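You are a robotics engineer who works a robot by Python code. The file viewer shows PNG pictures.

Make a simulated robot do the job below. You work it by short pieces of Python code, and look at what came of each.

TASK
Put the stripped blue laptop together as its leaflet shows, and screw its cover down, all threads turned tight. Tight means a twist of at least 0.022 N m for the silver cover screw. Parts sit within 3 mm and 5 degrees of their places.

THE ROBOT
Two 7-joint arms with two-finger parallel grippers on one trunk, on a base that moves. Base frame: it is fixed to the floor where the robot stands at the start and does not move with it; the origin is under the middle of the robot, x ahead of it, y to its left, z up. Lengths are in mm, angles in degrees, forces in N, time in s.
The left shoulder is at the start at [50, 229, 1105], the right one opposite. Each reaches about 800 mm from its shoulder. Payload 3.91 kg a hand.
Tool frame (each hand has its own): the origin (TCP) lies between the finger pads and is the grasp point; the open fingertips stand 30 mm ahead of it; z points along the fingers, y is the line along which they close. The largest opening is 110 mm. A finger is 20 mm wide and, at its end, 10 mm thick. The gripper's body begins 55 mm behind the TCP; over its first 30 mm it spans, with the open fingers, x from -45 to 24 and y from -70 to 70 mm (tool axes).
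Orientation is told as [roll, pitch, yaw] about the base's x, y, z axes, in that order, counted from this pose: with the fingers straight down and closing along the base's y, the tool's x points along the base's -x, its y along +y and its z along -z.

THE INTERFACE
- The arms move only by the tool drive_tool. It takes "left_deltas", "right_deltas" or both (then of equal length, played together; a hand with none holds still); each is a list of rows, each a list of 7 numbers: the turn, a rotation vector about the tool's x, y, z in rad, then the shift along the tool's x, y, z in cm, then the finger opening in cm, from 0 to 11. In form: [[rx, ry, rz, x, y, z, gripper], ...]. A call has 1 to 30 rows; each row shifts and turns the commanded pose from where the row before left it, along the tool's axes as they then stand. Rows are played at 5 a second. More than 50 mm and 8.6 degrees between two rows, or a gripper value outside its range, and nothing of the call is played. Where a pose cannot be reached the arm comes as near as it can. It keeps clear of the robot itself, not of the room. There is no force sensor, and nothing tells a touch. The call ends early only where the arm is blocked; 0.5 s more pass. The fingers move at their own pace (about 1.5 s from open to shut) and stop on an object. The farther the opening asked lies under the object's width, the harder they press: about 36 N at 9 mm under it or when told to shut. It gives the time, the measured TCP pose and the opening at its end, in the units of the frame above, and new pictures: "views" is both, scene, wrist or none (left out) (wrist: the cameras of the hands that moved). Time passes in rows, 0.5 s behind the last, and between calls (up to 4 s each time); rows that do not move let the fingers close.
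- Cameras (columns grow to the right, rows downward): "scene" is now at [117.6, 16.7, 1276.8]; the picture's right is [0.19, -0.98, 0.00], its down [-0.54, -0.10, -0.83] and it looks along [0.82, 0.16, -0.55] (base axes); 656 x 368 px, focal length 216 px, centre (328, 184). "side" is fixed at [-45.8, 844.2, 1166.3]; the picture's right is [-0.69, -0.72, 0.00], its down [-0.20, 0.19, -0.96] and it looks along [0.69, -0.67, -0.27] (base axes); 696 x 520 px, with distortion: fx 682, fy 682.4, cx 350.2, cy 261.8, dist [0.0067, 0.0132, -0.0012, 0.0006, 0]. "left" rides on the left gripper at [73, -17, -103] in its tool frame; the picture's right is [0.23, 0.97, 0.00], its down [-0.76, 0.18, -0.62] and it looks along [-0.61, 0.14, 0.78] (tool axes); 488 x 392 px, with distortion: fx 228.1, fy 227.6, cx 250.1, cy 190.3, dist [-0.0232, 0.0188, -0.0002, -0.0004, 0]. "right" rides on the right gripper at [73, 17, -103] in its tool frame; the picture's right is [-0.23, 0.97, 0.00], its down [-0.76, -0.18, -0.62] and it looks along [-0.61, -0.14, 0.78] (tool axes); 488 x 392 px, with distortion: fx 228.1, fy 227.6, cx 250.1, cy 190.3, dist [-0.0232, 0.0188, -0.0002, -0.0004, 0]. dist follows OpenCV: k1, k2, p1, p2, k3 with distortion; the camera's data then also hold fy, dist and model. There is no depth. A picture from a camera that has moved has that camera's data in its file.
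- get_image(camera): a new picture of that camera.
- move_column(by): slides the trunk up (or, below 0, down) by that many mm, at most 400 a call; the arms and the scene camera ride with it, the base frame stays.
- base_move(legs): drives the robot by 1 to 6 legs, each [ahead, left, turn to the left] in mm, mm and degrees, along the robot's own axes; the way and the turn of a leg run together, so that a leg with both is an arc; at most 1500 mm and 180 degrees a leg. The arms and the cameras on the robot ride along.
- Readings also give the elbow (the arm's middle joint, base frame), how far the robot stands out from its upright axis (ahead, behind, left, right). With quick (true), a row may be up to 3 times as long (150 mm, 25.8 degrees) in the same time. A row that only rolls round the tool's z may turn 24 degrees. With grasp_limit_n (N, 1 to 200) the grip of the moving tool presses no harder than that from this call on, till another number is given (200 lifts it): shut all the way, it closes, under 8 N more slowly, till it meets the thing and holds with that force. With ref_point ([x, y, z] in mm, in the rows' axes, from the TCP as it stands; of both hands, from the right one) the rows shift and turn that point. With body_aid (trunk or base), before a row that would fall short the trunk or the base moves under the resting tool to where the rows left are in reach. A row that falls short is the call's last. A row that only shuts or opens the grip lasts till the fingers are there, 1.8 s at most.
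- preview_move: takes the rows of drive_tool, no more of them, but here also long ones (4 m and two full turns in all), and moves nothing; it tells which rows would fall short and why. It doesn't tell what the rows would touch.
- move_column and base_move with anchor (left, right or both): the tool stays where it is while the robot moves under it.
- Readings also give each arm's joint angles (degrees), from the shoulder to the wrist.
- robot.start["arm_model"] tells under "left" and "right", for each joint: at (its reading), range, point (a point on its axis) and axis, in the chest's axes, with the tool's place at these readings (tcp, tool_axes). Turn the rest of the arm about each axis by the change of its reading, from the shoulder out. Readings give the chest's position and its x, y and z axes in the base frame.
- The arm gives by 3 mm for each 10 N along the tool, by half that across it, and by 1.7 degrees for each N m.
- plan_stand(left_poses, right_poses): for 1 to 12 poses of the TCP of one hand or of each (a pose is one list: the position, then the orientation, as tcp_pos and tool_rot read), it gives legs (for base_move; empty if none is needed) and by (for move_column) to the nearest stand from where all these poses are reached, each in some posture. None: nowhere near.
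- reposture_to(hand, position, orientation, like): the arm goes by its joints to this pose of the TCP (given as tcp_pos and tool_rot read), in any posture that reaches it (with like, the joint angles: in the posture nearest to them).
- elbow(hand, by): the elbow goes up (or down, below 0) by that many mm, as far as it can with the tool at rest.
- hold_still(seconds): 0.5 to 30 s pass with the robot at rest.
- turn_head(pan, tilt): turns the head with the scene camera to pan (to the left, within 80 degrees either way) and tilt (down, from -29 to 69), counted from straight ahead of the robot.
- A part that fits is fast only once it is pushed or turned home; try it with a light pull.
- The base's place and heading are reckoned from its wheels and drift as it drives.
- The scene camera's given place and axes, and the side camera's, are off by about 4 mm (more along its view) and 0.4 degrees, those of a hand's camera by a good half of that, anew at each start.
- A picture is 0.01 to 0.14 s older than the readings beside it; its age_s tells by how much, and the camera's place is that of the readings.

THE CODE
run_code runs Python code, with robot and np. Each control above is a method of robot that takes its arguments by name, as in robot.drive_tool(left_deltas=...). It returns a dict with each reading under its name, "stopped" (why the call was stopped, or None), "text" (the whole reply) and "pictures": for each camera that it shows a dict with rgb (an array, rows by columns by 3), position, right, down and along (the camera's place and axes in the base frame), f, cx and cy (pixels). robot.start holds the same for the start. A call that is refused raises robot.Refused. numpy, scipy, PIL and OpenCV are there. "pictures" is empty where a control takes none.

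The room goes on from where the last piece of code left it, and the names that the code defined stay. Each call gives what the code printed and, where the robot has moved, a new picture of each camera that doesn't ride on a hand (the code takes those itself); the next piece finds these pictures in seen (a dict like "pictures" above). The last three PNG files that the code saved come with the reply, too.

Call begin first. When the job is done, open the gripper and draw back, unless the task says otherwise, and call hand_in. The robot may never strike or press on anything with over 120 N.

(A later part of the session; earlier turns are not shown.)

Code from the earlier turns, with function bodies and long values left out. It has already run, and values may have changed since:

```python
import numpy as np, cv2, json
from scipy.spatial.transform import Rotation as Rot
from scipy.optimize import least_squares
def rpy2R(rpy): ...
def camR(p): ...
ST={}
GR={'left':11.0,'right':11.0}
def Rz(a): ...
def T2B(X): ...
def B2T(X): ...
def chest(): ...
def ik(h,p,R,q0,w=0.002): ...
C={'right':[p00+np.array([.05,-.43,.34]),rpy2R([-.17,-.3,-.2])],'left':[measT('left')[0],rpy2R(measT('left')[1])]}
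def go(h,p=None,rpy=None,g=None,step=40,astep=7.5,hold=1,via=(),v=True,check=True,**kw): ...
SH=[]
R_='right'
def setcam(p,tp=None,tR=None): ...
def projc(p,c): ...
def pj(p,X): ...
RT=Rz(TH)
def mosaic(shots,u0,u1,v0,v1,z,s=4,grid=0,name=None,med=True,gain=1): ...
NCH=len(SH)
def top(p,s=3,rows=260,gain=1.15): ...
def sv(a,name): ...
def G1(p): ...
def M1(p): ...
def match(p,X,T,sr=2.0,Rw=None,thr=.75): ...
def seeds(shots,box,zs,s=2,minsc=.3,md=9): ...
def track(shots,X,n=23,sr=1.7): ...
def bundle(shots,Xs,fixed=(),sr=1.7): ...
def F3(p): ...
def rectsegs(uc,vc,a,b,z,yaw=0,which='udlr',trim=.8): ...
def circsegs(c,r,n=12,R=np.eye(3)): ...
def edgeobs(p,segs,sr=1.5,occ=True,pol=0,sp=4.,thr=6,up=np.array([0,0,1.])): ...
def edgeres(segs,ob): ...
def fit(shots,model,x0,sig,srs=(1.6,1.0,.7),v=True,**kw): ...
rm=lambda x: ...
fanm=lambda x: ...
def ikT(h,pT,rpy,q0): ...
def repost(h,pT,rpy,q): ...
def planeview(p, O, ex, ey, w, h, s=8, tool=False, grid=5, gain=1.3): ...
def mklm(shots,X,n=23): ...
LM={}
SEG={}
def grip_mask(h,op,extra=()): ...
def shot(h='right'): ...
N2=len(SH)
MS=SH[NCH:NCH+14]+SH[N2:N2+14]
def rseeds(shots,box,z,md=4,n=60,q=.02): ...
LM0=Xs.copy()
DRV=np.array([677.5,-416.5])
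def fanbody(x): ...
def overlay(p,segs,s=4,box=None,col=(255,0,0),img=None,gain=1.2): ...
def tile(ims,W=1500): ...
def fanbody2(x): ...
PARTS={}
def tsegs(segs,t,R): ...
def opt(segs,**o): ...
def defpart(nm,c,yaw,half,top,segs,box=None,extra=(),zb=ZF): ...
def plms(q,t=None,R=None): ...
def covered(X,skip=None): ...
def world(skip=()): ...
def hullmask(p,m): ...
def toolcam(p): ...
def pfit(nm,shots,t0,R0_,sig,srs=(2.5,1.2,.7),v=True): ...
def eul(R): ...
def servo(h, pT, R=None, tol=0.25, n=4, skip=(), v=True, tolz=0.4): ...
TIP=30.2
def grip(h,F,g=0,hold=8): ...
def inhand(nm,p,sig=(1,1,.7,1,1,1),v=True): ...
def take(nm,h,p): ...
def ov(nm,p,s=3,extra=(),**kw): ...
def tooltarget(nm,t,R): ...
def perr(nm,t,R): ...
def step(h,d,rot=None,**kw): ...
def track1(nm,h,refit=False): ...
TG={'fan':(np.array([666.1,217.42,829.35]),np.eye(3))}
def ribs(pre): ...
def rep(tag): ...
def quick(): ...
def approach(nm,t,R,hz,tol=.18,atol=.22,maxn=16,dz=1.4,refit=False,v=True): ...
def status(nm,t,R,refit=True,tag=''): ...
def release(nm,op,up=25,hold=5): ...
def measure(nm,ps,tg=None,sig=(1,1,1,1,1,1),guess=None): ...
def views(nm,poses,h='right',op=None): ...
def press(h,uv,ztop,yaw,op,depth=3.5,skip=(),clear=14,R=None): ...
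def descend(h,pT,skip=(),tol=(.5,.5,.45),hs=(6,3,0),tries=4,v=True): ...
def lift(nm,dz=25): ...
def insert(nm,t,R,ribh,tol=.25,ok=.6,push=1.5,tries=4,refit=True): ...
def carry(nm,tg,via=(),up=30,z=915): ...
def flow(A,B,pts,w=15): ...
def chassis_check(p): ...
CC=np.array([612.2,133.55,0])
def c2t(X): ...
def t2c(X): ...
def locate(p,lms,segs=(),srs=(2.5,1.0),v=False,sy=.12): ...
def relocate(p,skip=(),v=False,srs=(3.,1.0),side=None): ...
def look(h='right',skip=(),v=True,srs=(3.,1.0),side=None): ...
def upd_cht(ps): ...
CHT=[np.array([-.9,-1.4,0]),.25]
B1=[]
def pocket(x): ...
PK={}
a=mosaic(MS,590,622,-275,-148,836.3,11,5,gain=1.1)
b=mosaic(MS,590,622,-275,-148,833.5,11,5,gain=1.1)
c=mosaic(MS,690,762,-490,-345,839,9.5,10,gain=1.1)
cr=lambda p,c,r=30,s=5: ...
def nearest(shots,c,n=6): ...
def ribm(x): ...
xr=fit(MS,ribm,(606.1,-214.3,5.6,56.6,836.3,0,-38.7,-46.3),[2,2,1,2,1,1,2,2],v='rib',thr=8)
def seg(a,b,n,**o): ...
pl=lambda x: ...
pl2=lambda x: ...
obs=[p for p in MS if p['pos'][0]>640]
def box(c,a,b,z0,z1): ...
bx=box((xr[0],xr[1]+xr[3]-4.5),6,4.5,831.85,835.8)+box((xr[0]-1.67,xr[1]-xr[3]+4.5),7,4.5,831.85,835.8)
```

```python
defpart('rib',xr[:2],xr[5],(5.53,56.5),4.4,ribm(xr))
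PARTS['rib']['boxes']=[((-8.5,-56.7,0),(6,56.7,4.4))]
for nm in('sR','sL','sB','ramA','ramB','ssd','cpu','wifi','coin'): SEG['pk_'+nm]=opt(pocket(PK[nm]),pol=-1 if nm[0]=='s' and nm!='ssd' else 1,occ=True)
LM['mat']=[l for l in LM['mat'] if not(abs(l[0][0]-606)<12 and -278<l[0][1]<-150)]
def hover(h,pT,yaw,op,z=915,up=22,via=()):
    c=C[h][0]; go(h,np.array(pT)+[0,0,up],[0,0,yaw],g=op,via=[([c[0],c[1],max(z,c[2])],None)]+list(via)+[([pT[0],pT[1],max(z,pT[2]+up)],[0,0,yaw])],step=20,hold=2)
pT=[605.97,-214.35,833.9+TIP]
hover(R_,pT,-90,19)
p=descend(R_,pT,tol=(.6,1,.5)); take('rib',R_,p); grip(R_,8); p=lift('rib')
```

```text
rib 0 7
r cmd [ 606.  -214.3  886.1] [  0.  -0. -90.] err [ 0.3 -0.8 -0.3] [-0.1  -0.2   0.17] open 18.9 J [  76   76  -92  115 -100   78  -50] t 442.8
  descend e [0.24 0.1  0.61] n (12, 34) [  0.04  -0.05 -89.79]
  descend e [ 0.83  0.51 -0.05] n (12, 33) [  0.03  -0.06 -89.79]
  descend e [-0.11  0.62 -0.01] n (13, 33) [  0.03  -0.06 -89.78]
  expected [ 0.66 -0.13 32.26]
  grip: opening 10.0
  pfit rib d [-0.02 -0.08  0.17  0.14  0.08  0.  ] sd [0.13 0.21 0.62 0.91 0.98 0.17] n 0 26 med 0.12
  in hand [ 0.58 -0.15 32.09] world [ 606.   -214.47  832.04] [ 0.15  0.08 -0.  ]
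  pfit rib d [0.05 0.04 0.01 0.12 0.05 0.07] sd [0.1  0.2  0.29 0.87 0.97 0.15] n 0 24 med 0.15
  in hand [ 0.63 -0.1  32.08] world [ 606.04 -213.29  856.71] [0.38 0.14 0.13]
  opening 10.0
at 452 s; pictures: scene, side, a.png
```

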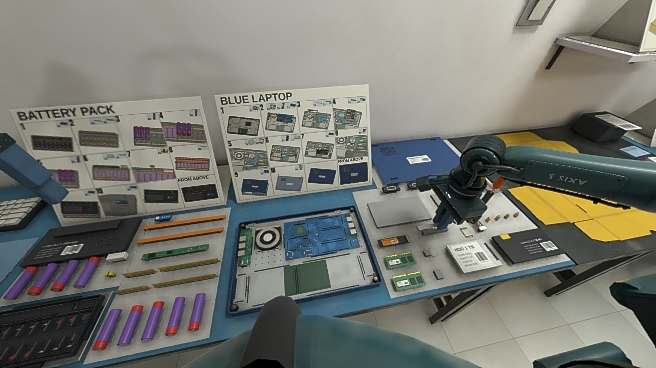

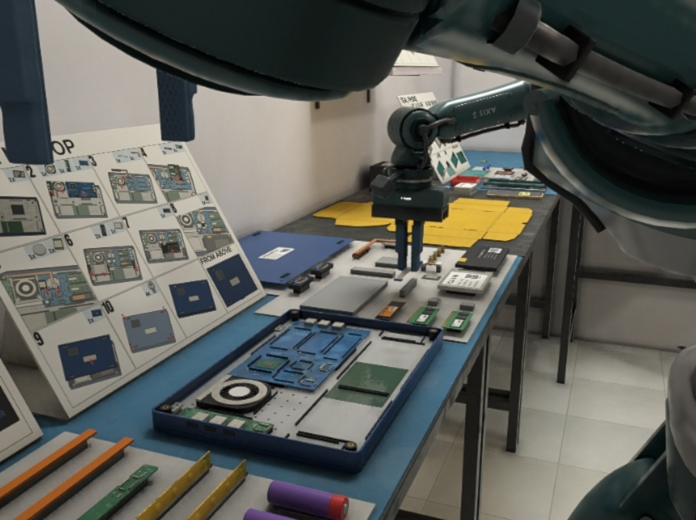

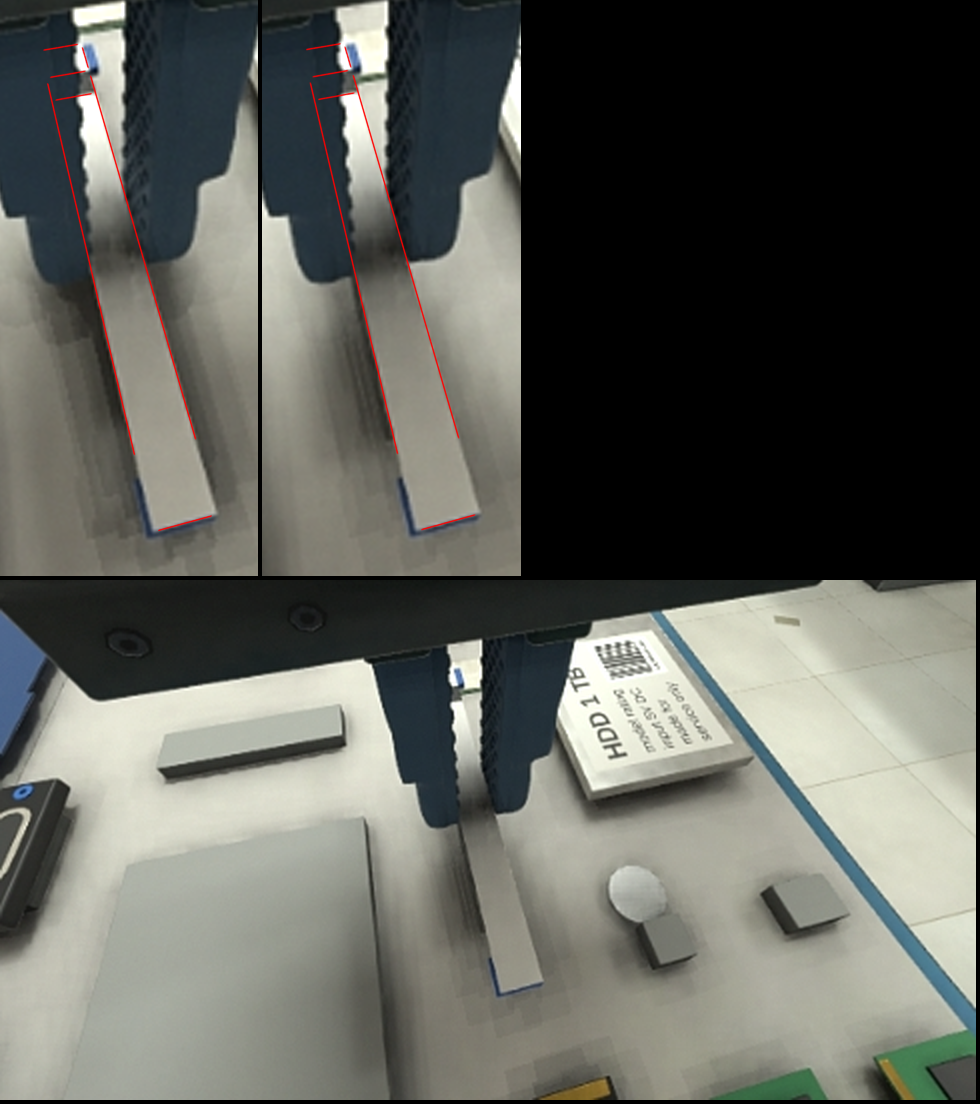

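```python
def carry(nm,tg,via=(),up=30,z=915,sig=(.6,.6,.2,.5,.5,.6)):
    h=PARTS[nm]['held']; pT,Rt=tooltarget(nm,*tg); pT=c2t(pT); Rt=Rz(CHT[1])@Rt; c=C[h][0]
    go(h,pT+[0,0,up],Rt,via=[([c[0],c[1],max(z,c[2])],None,20)]+list(via)+[([pT[0],pT[1],max(z,pT[2]+up)],Rt)],step=15,hold=2)
    p=look(h); inhand(nm,p,sig); return p
def pks(nm): return opt(pocket(PK[nm]),col=(0,255,0))
TG['rib']=(np.array([610.08,217.78,832.55]),Rz(-.09))
q=PARTS['rib']; Rw=Rz(.12); q['gR']=rpy2R([0,0,-90+.21]).T@Rw if False else q['gR']
carry('rib',TG['rib'],sig=(.3,.3,.05,.1,.1,.3))
p=insert('rib',*TG['rib'],2.3,tries=2,refit=False,push=1.0)
sv(tile([ov('rib',SH[-1],5,pks('sL')+pks('sR')),top(SH[-1],1.8)]),'a.png')
```

```text
r cmd [608.3 215.8 894.6] [  0.2  -0.3 -89.8] err [ 1.6  1.1 -2.9] [ 0.02  0.16 -0.02] open 10.0 J [  80    1  -94   90 -100   87   -1] t 455.3
  loc ch [610.78 218.55 892.12] -prior [-0.24  0.55 -0.76] [ 0.06  0.   -0.01] sd [0.06 0.06 0.06] n (38, 214) med 0.40
  pfit rib d [-0.06  0.02 -0.   -0.   -0.   -0.17] sd [0.07 0.11 0.05 0.1  0.1  0.11] n 0 17 med 0.28
  in hand [ 0.64 -0.16 32.08] world [610.65 219.06 860.03] [ 0.06  0.1  -0.29]
  try 0 above 3.34 e [0.18 0.01] a [-0.08 -0.13  0.19] n (34, 187) sd [0.04 0.04 0.06]
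   above 2.16 e [-0.61 -0.02] a [-0.09 -0.08  0.18] act-cmd [ 2.68  1.69 -1.82] gt [ 0.64 -0.16 32.08] op 10.0
   above 1.49 e [-0.28 -0.21] a [-0.16 -0.1   0.13] act-cmd [ 2.36  1.83 -1.13] gt [ 0.64 -0.16 32.08] op 10.0
   above -0.04 e [ 0.23 -0.18] a [ 0.06 -0.18 -0.16] act-cmd [ 1.9   1.92 -1.32] gt [ 0.64 -0.16 32.08] op 10.1
   above -0.10 e [ 0.26 -0.17] a [ 0.05 -0.13 -0.24] act-cmd [ 1.85  1.91 -0.02] gt [ 0.64 -0.16 32.08] op 10.0
at 465 s; pictures: scene, side, a.png
```

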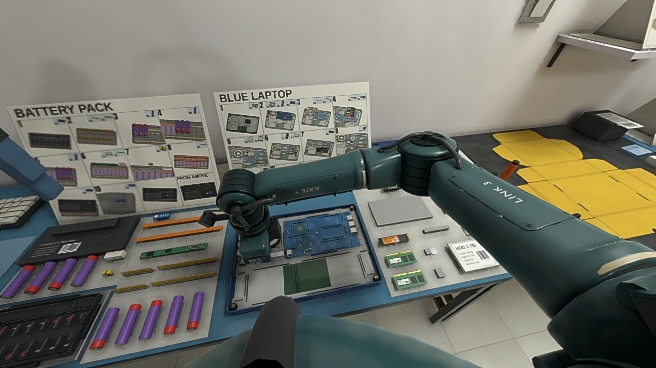

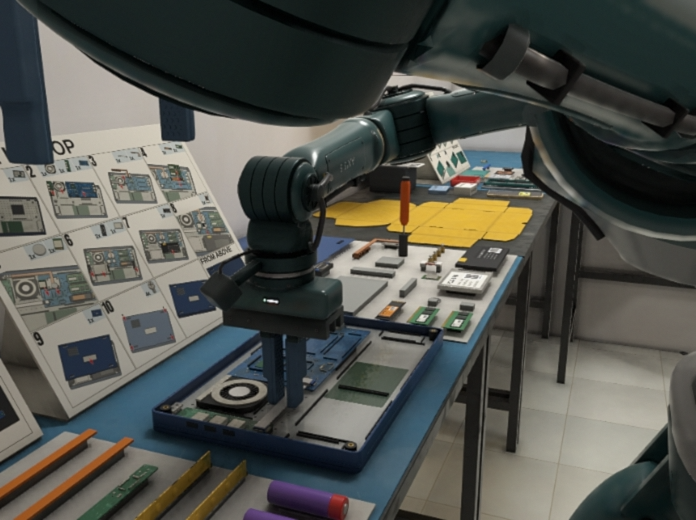

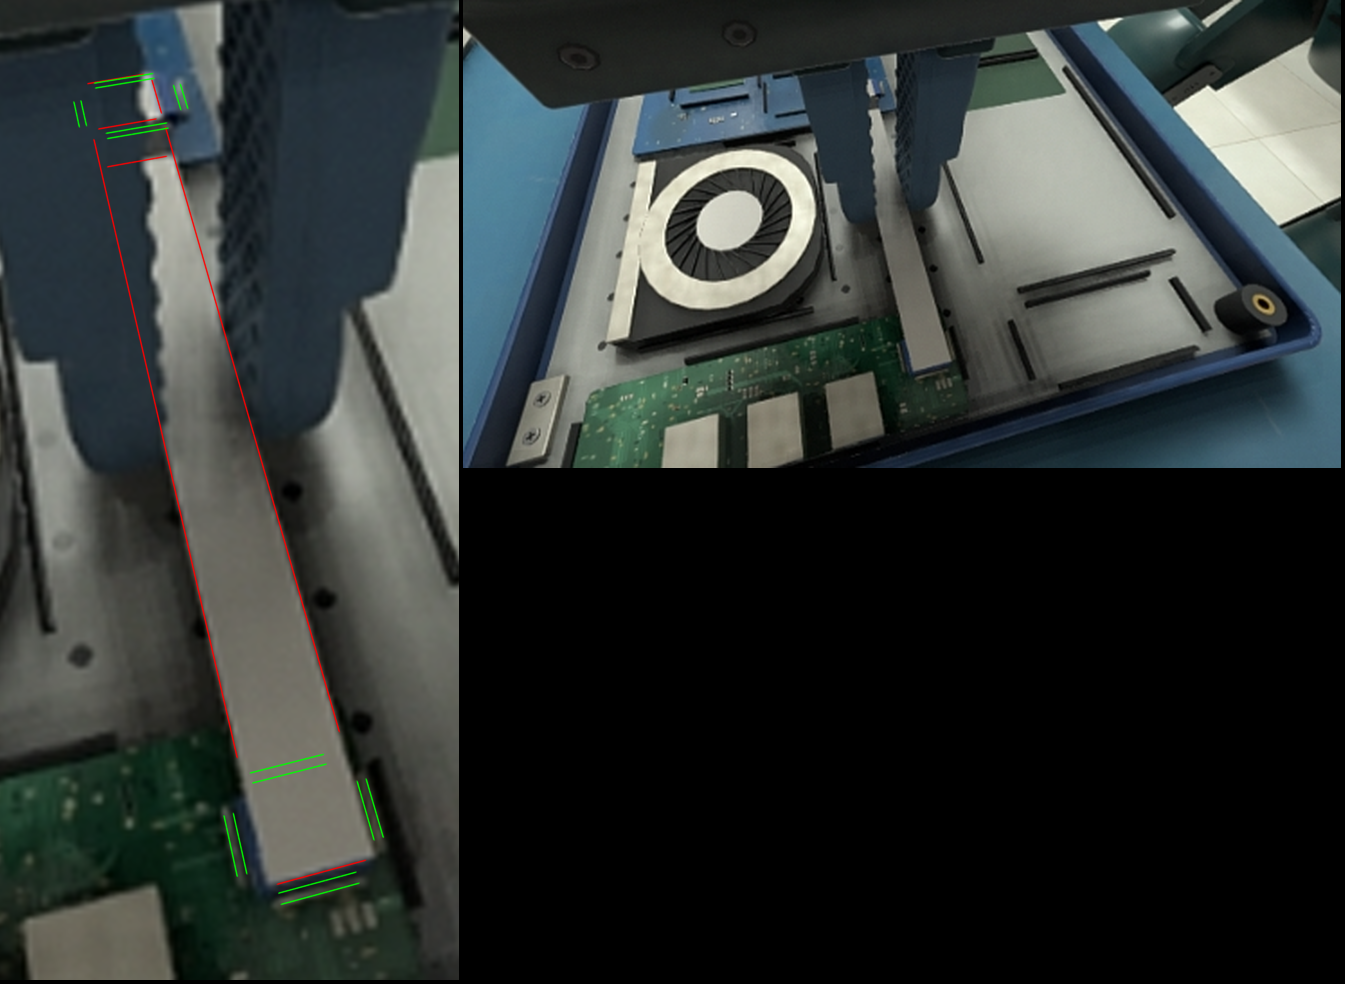

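```python
def press(h,uv,ztop,yaw,op,depth=3.3,skip=(),clear=12,R=None):
    R=[0,0,yaw+CHT[1]] if R is None else R
    z=ztop+TIP; w=c2t([uv[0],uv[1],z])
    go(h,[w[0],w[1],max(z+clear,min(C[h][0][2],z+30))],R,g=op,v=False,hold=1,via=[([*C[h][0][:2],max(C[h][0][2],z+clear)],None)])
    go(h,w+[0,0,5],v=False,hold=8 if abs(ST[h+'_opening']-op)>3 else 2)
    p=look(h,skip,v=False); e=np.array([uv[0],uv[1],z])-p['tp']
    go(h,C[h][0]+e+[0,0,1.3],v=False,hold=1)
    go(h,C[h][0]+[0,0,-depth-1.3],step=2.4,v=False,hold=2)
    p2=look(h,skip,v=False); b=(p2['tp']-p2['cp'])-(p['tp']-p['cp'])
    print('  press: tips at z %.2f (top %.2f) xy'%(p2['tp'][2]-TIP,ztop),(p2['tp'][:2]-uv).round(2),'force ~%.0f N'%(b[2]*3.3),p2['n'])
    go(h,C[h][0]+[0,0,depth+clear],step=10,v=False); return p2
step(R_,np.array([0,0,1.4]))
release('rib',17)
PARTS['rib']['t'],PARTS['rib']['R']=TG['rib']
press(R_,(609,268),836.9,-90,0,skip=('rib',)); press(R_,(609,168),836.9,-90,0,skip=('rib',))
ps=views('rib',[([600,200,885],[0,0,-90]),([630,220,885],[0,0,-10]),([590,215,885],[0,0,-170])],op=100)
measure('rib',ps,TG['rib'],guess=TG['rib']); upd_cht(ps)
sv(tile([ov('rib',p,3.5,pks('sL')+pks('sR')) for p in ps]),'a.png')
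```

```text
press: tips at z 836.69 (top 836.90) xy [-0.25 -0.6 ] force ~10 N (23, 130)
  press: tips at z 836.57 (top 836.90) xy [ 0.45 -0.74] force ~10 N (32, 154)
  pfit rib d [-0.12  0.27  0.18 -0.01  0.12  0.16] sd [0.04 0.05 0.05 0.11 0.51 0.04] n 0 211 med 0.25
  rib off by [-0.12  0.27  0.18] deg [-0.01  0.12  0.16] at [609.96 218.05 832.73]
  chassis now at [-1.17 -1.79  0.  ] yaw 0.18
at 487 s; pictures: scene, side, a.png
```

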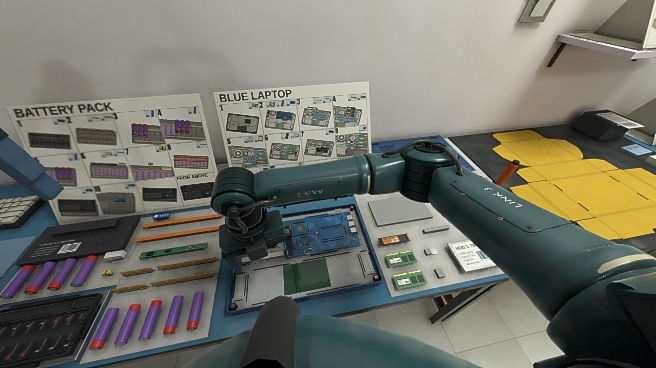

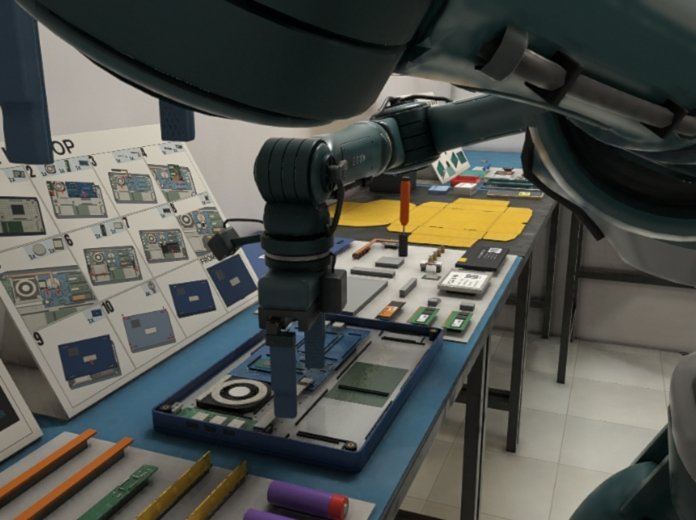

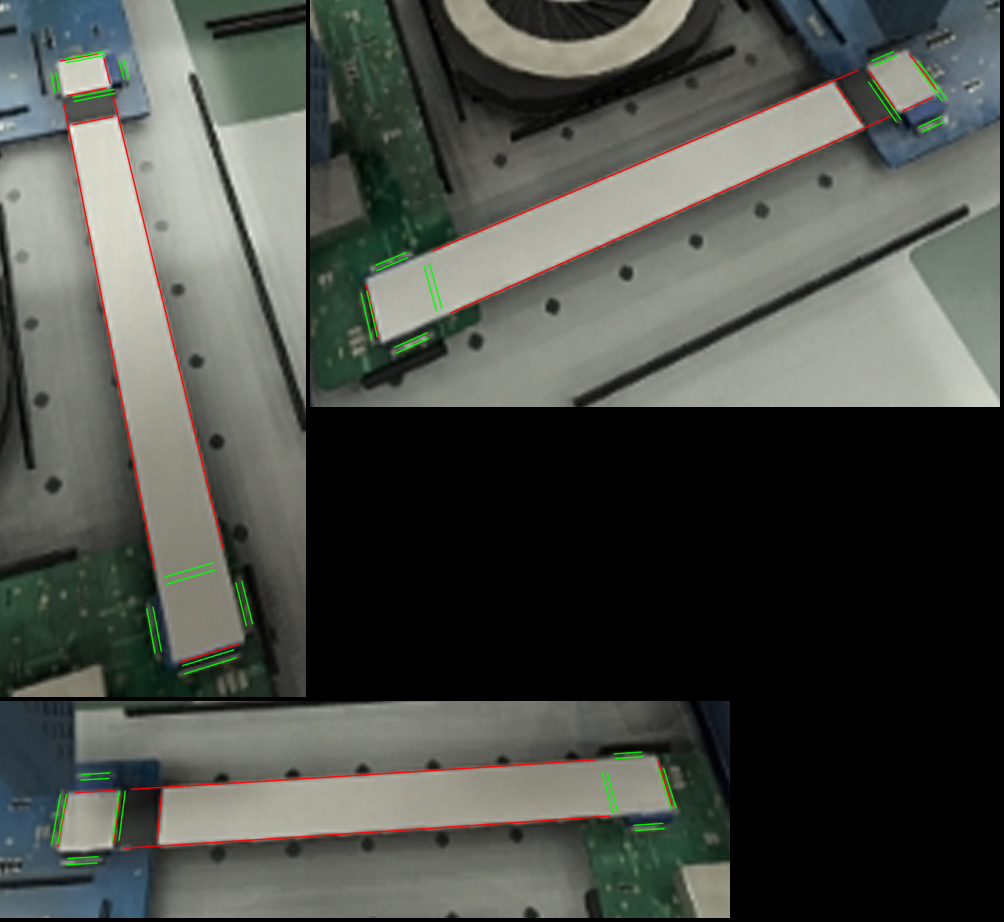

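```python
go(R_,[600,80,980],[0,0,-180],g=20,via=[([590,200,950],None)],hold=3)
ps=robot.get_image(camera='scene')['pictures']['scene']; ps['cx']-=.5; ps['cy']-=.5; ps['pos']=B2T(ps['position']); ps['Rc']=camR(ps)@RT
sv(planeview(ps,(600-45,80+100,980+160),(0,-1,0),(0,0,-1),200,200,4,grid=10,gain=1.8),'a.png')
q0=ST['right_joint angles']
for dz in (0,-60,-110):
    c,Cc=chest()
    for tgt,rp in [([734,-470,866],[0,0,-180]),([734,-470,900],[0,0,-180]),([760,-440,900],[0,0,-180]),([734,-470,866],[0,5,-180])]:
        q,e=ik(R_,Cc.T@(T2B(tgt)-c-[0,0,dz]),Cc.T@RT@rpy2R(rp),[80,70,-100,50,-90,80,10]); print(dz,tgt,rp,q.round(),round(e,1))
```

```text
r cmd [600.  80. 980.] [   0.    0. -180.] err [-1.6  1.  -1.5] [-0.1   0.1   0.07] open 67.1 J [ 82  27 -79 115 -94  99  87] t 488.8
0 [734, -470, 866] [0, 0, -180] [ 78.  53. -93.  29. -82.  78. -25.] 0.0
0 [734, -470, 900] [0, 0, -180] [ 83.  56. -94.  34. -84.  81. -23.] 0.0
0 [760, -440, 900] [0, 0, -180] [ 83.  51. -94.  32. -84.  81. -20.] 0.0
0 [734, -470, 866] [0, 5, -180] [ 78.  59. -93.  39. -82.  72. -21.] 0.0
-60 [734, -470, 866] [0, 0, -180] [ 86.  57. -94.  35. -85.  84. -22.] 0.0
-60 [734, -470, 900] [0, 0, -180] [ 91.  57. -95.  37. -87.  88. -21.] 0.0
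-60 [760, -440, 900] [0, 0, -180] [ 90.  53. -94.  35. -87.  88. -18.] 0.0
-60 [734, -470, 866] [0, 5, -180] [ 86.  62. -93.  44. -85.  79. -19.] 0.0
-110 [734, -470, 866] [0, 0, -180] [ 92.  57. -93.  37. -88.  90. -21.] 0.0
-110 [734, -470, 900] [0, 0, -180] [ 96.  57. -92.  36. -90.  94. -22.] 0.0
-110 [760, -440, 900] [0, 0, -180] [ 96.  52. -92.  34. -90.  94. -19.] 0.0
-110 [734, -470, 866] [0, 5, -180] [ 92.  63. -93.  45. -87.  85. -18.] 0.0
at 489 s; pictures: scene, side, a.png
```

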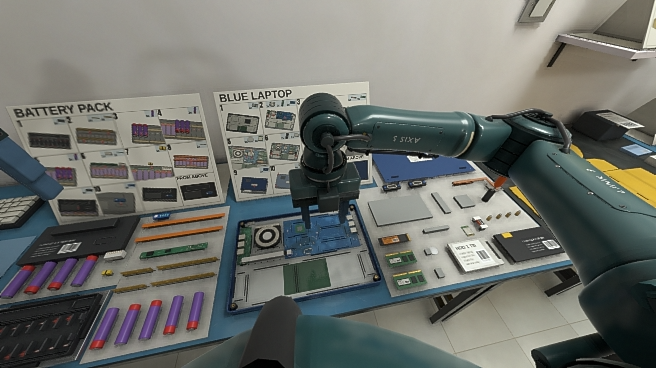

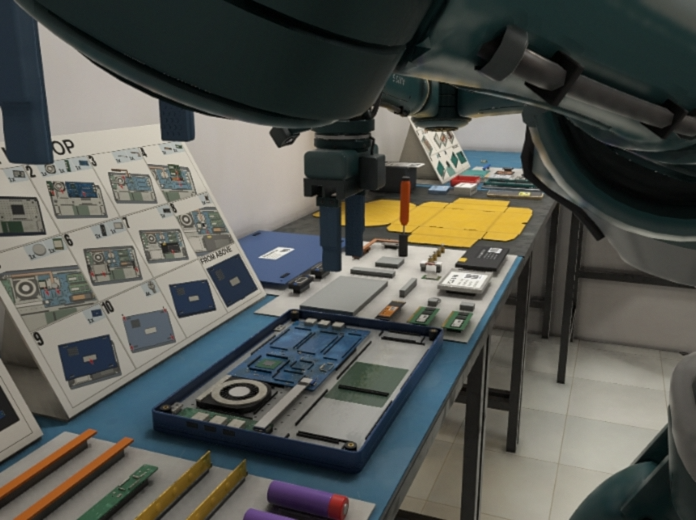

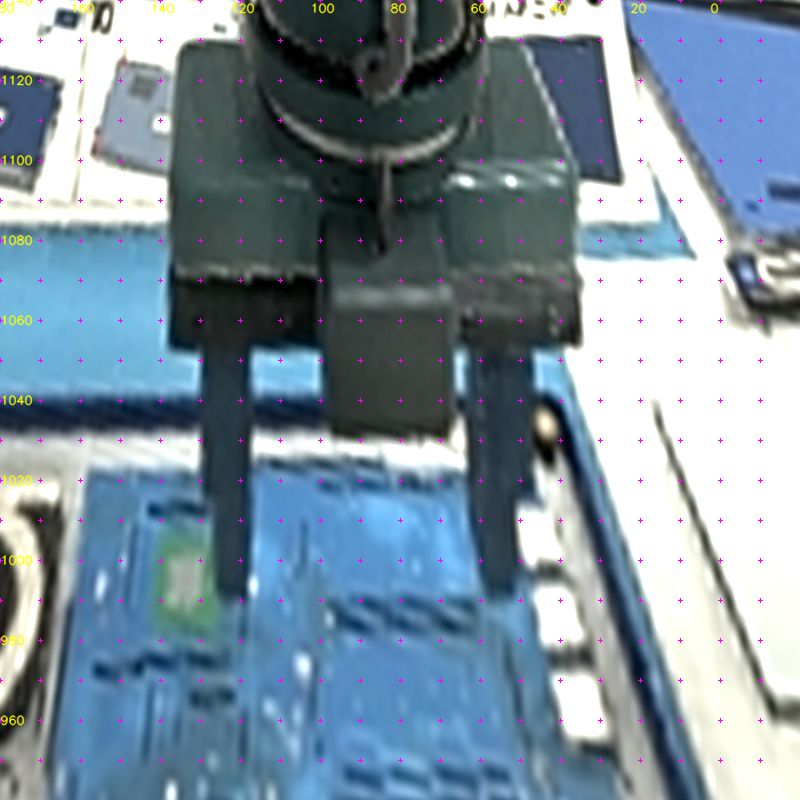

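```python
def drvclear(p,R):
    zz=np.linspace(830,975,30); pts=(np.c_[np.tile(DRV,(30,1)),zz]-p)@R; best=1e9; w=max(ST['right_opening'],GR['right']*10)/2+17
    for lo,hi in [((-15,-w,-58),(15,w,30)),((-32,-58,-112),(26,58,-50)),((-47,-17,-102),(-30,17,-54)),((-38,-38,-230),(38,38,-100)),((30,-8,-150),(105,42,-90))]:
        d=np.linalg.norm(np.maximum(0,np.maximum(np.array(lo)-pts,pts-np.array(hi))),axis=1).min()-8.5; best=min(best,d)
    return best
N3=len(SH); HP=[]
go(R_,[730,-200,930],[0,0,-150],g=60,via=[([650,-50,950],[0,0,-150])])
for pp,rp in [([750,-350,885],[0,0,-150]),([765,-400,885],[0,0,-180]),([755,-450,885],[0,0,-180]),([745,-475,885],[0,0,-180]),([760,-450,885],[0,10,-140]),([775,-420,890],[0,10,-110]),([790,-390,890],[0,10,-90])]:
    try: go(R_,pp,rp,v=False,hold=2); HP.append(look(v=True))
    except RuntimeError as e: print(pp,rp,str(e)[:200]); break
sv(np.vstack([top(HP[2]),top(HP[-1])]),'a.png')
```

```text
r cmd [ 730. -200.  930.] [   0.    0. -150.] err [-0.6  0.1 -3.3] [-0.01  0.22  0.27] open 60.0 J [ 76  56 -78  88 -98  90   1] t 493.9
  loc mat [ 751.04 -348.91  883.36] -prior [ 0.78 -0.23 -0.92] [0.05 0.01 0.15] sd [0.05 0.11 0.08] n (10, 12) med 0.18
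  loc mat [ 767.12 -398.91  883.88] -prior [ 1.73  0.71 -1.18] [ 0.01 -0.    0.11] sd [0.1  0.1  0.21] n (9, 12) med 0.26
  loc mat [ 755.83 -449.59  883.91] -prior [-0.26  0.58 -0.73] [0.01 0.02 0.23] sd [0.1  0.07 0.18] n (8, 5) med 0.29
  loc mat [ 747.11 -475.01  885.14] -prior [ 0.39  0.14 -0.1 ] [-0.01 -0.02  0.15] sd [0.13 0.15 0.21] n (6, 0) med 0.37
  loc mat [ 762.27 -449.28  884.02] -prior [ 2.03  0.98 -0.5 ] [-0.05 -0.04  0.08] sd [0.09 0.09 0.25] n (14, 0) med 0.63
  loc mat [ 776.9  -420.06  889.03] -prior [ 0.88 -0.22 -0.79] [-0.02  0.09  0.07] sd [0.21 0.26 0.3 ] n (9, 0) med 0.44
[790, -390, 890] [0, 10, -90] right hand would fall short: row 2 (row 2: the arm is stretched; short by 6.0 mm and 3.0 degrees; the last pose is in reach with the trunk moved by -50.0 mm; with body_aid the robot looks for a place
at 501 s; pictures: scene, side, a.png
```

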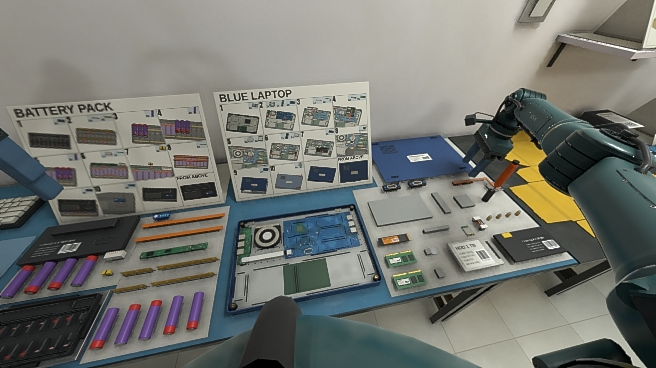

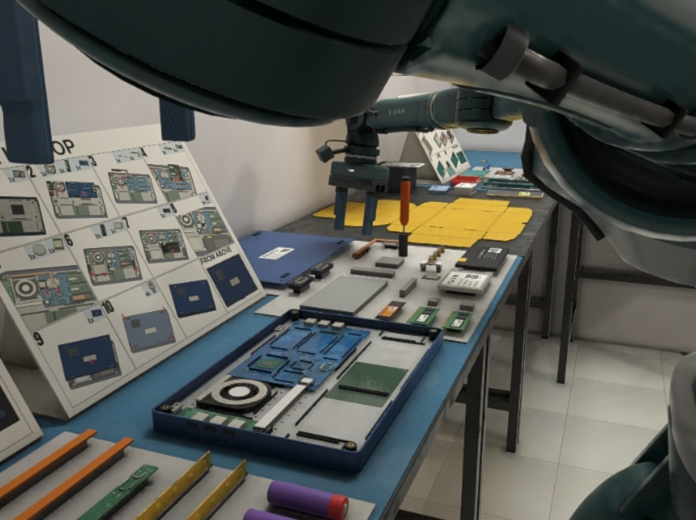

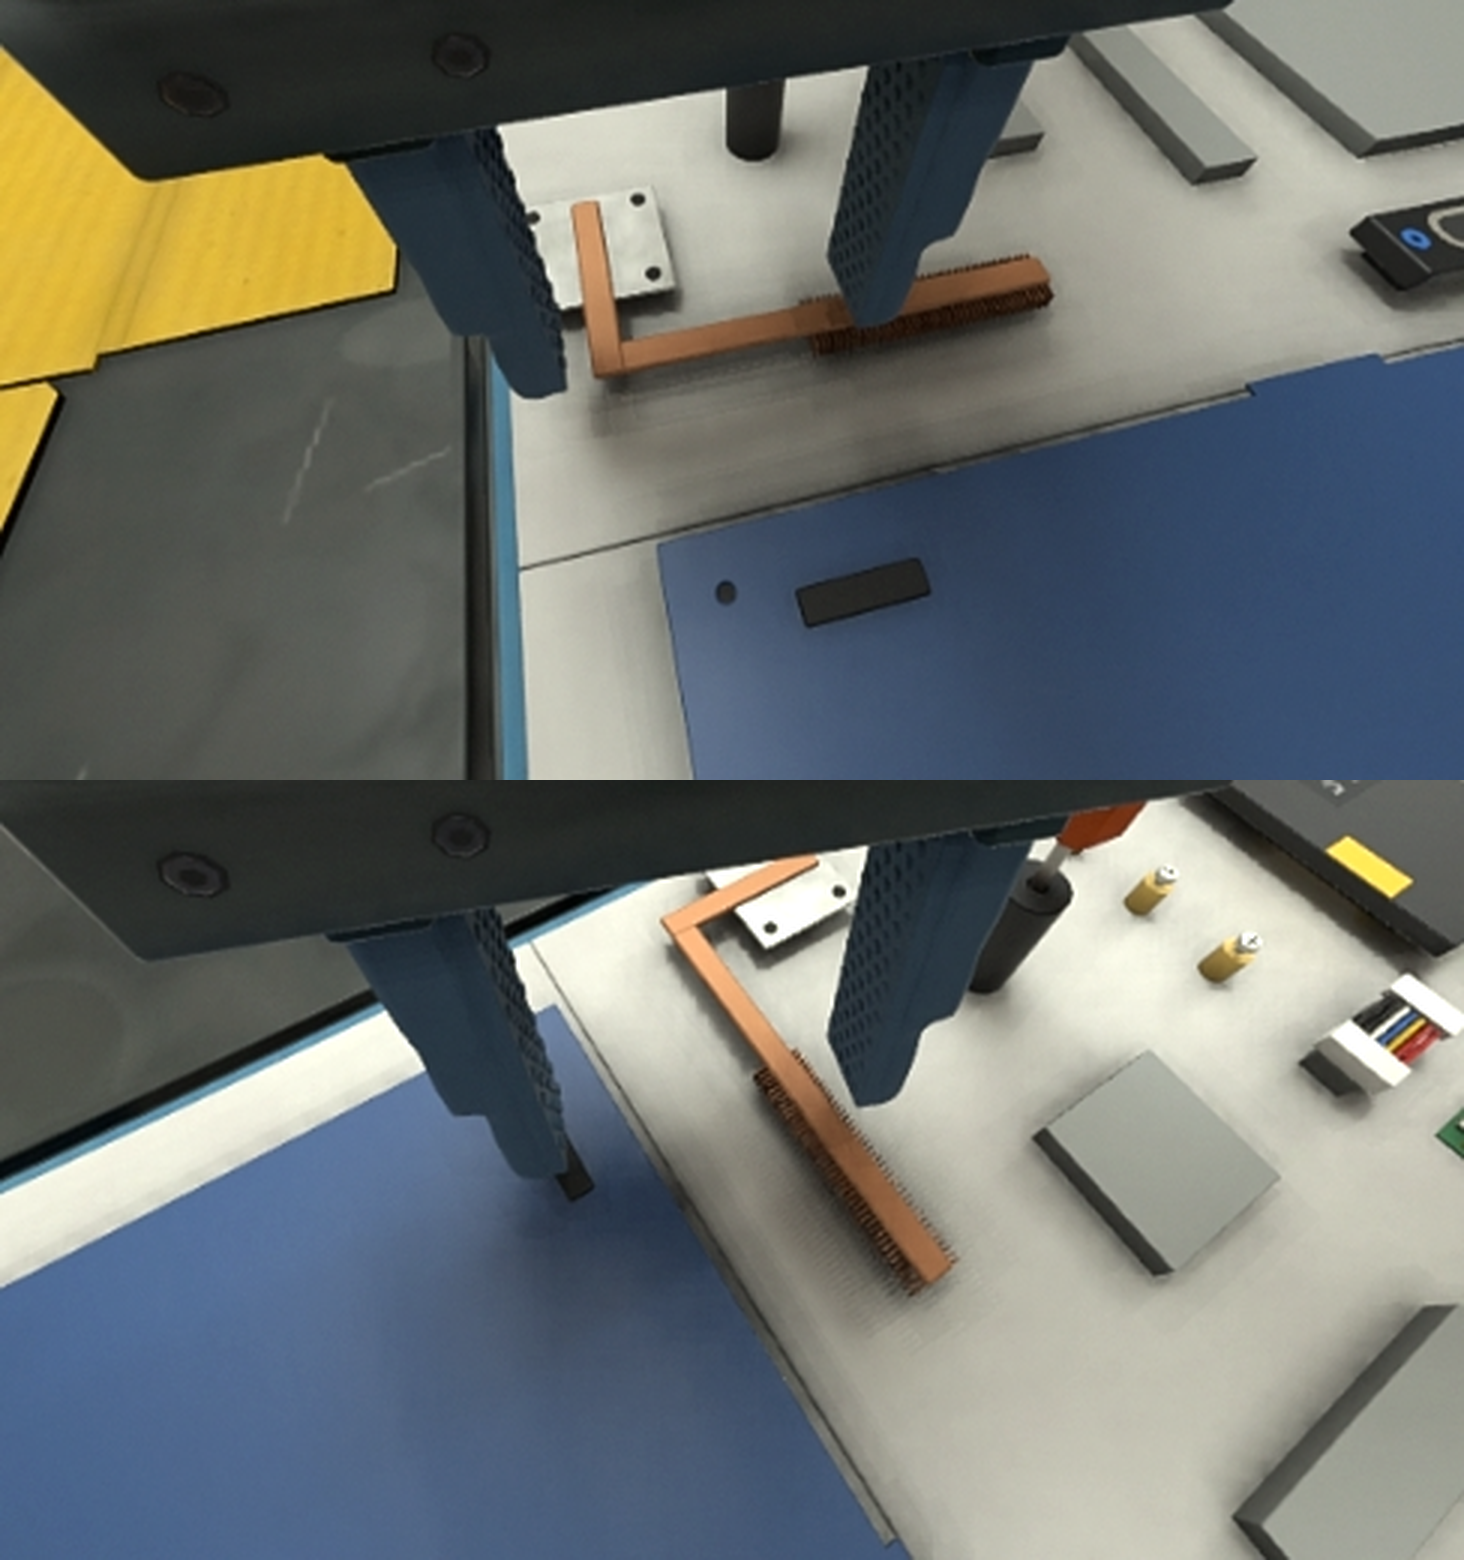

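```python
old=[SH[NCH+2],SH[N2],SH[N2+1],SH[N2+2],SH[N2+3],SH[N2+4],SH[N2+6],SH[N2+7],SH[N2+8],SH[N2+9],SH[N2+10]]
BS=HP+old
Xh=[X for X in LM0 if X[1]<-200 and not(630<X[0]<742 and X[1]>-385) and not(590<X[0]<620 and X[1]>-275)]
Xh+=rseeds(BS,(783,815,-470,-280),833.4,n=14)+rseeds(BS,(693,735,-492,-445),833.8,n=10)+rseeds(HP,(650,710,-378,-320),831.85,n=6)+rseeds(HP,(640,740,-295,-262),831.85,n=6)+rseeds(HP,(738,757,-478,-350),836.5,n=8)
Xh=bundle(BS,Xh,list(range(len(HP),len(BS))),2.0); Xh=bundle(BS,Xh,list(range(len(HP),len(BS))),1.2)
print(np.array([p['tp']-p['tcp'] for p in HP]).T)
LM['mat']+=[l for l in (mklm(BS,X,21) for X in Xh if X[0]>780 or (X[0]>640 and X[1]>-380 and X[0]<740)) if l]
c=mosaic(BS,690,762,-495,-345,836.5,9.3,10,gain=1.1); d=mosaic(BS,690,740,-495,-440,833.8,10,5,gain=1.0)
sv(tile([c,d],1400),'a.png')
print(np.array([X for X in Xh if 690<X[0]<760 and X[1]<-345]))
```

```text
pts 94 good 89 med err 0.1 per shot [17, 18, 20, 24, 29, 14, 13, 16, 10, 26, 28, 18, 39, 39, 33, 66, 66]
pts 89 good 88 med err 0.1 per shot [16, 16, 20, 21, 28, 14, 12, 16, 9, 24, 25, 18, 41, 40, 34, 64, 65]
[[ 0.6   1.45 -0.99 -0.77  1.76  0.01]
 [-1.05  0.5   0.7   0.27  1.1   0.01]
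 [-0.34 -1.05 -0.38 -0.28  0.02 -0.27]]
[[ 702.1  -457.42  833.82]
 [ 727.61 -457.22  833.94]
 [ 698.26 -453.41  833.84]
 [ 727.98 -456.81  833.93]
 [ 701.87 -457.34  833.82]
 [ 700.96 -487.75  833.86]
 [ 727.19 -487.86  833.9 ]
 [ 734.9  -469.45  835.11]
 [ 731.99 -453.21  832.94]
 [ 732.85 -478.1   835.32]
 [ 731.22 -490.78  832.96]
 [ 698.32 -370.04  828.52]
 [ 745.84 -467.29  835.85]
 [ 753.9  -360.05  833.16]]
at 501 s; pictures: a.png
```

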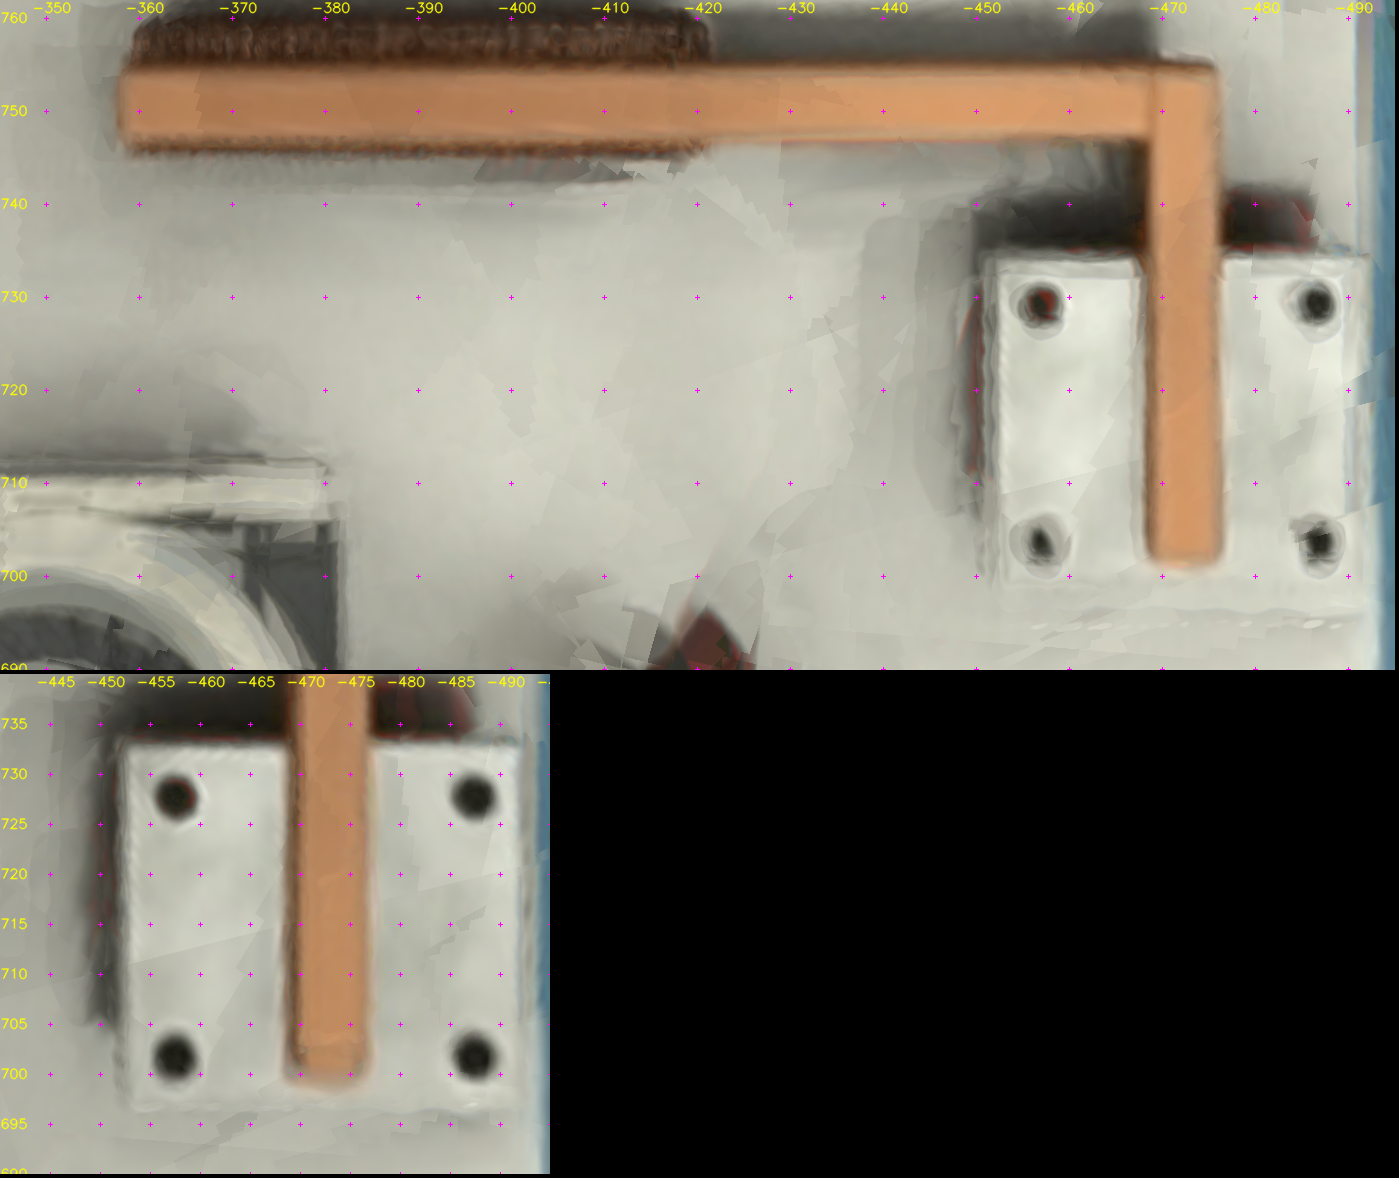

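```python
def hpm(x):
    uc,vc,z,yaw,zp,w,ul,ve,u0,r,roll=x
    S=[s for a in(13,-13) for b in(15,-15) for s in opt(circsegs((a,b,0),r,8),pol=1,occ=False)]
    S+=[seg((u0+2,w,zp),(ul-w-1.5,w,zp),(0,1,0)),seg((u0+2,-w,zp),(ul+w-1,-w,zp),(0,-1,0)),seg((ul+w,-w+1,zp),(ul+w,50,zp),(1,0,0)),seg((ul-w,w+2,zp),(ul-w,50,zp),(-1,0,0)),
        seg((ul-w+1,ve,zp),(ul+w-1,ve,zp),(0,1,0)),seg((u0,-w+1,zp),(u0,w-1,zp),(-1,0,0)),seg((ul+w,54,zp),(ul+w,ve-2,zp),(1,0,0),occ=False,pol=-1),seg((ul-w,54,zp),(ul-w,ve-2,zp),(-1,0,0),occ=False,pol=-1)]
    return tsegs(S,np.array([uc,vc,z]),Rz(yaw)@Rot.from_euler('x',roll,degrees=True).as_matrix())
xh=fit(BS,hpm,(714.7,-472.5,833.85,0,2.5,3.5,36,114.5,-14,2.2,0),[2,2,.5,1,1,.5,2,2,2,.5,1],v='hp')
defpart('hp',xh[:2],xh[3],(18,20),4.7,hpm(xh)); q=PARTS['hp']; q['lms']=[]
q['boxes']=[((-18,-20,0),(18,20,2)),((-14,-3.5,1),(39.5,3.5,4.7)),((32.5,-3.5,1),(39.5,115,4.7)),((30,52,-4),(42,115,4.7))]
LM['mat']=[l for l in LM['mat'] if not(690<l[0][0]<760 and l[0][1]<-345 and l[0][2]>832.5)]
sv(tile([ov('hp',p,3) for p in HP[1:]]),'a.png')
pT=np.array([734.0,xh[1],833.95+TIP])
go(R_,pT+[0,0,20],[0,0,-180],g=16,via=[([765,-450,888],[0,0,-150])],hold=6,grasp_limit_n=20)
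print(drvclear(pT,rpy2R([0,0,-180])))
p=look(); sv(top(p),'b.png')
```

```text
hp [ 714.68 -472.52  833.84    0.17    2.46    3.76   36.14  114.82  -13.61    2.03   -0.46] sd [0.03 0.02 0.04 0.03 0.07 0.02 0.05 0.12 0.11 0.02 0.05] n 796 med 0.14
hp 2 40
r cmd [ 734.  -472.5  884.1] [  -0.    0. -180.] err [ 1.3 -0.2 -1.4] [-0.4   0.1   0.07] open 16.1 J [ 75  53 -76  30 -96  83 -25] t 504.4
15.999999999999993
  loc mat [ 735.36 -472.12  882.04] -prior [ 0.55  0.54 -1.24] [-0.06 -0.01  0.11] sd [0.1  0.1  0.21] n (13, 34) med 0.41
at 504 s; pictures: scene, side, a.png, b.png
```

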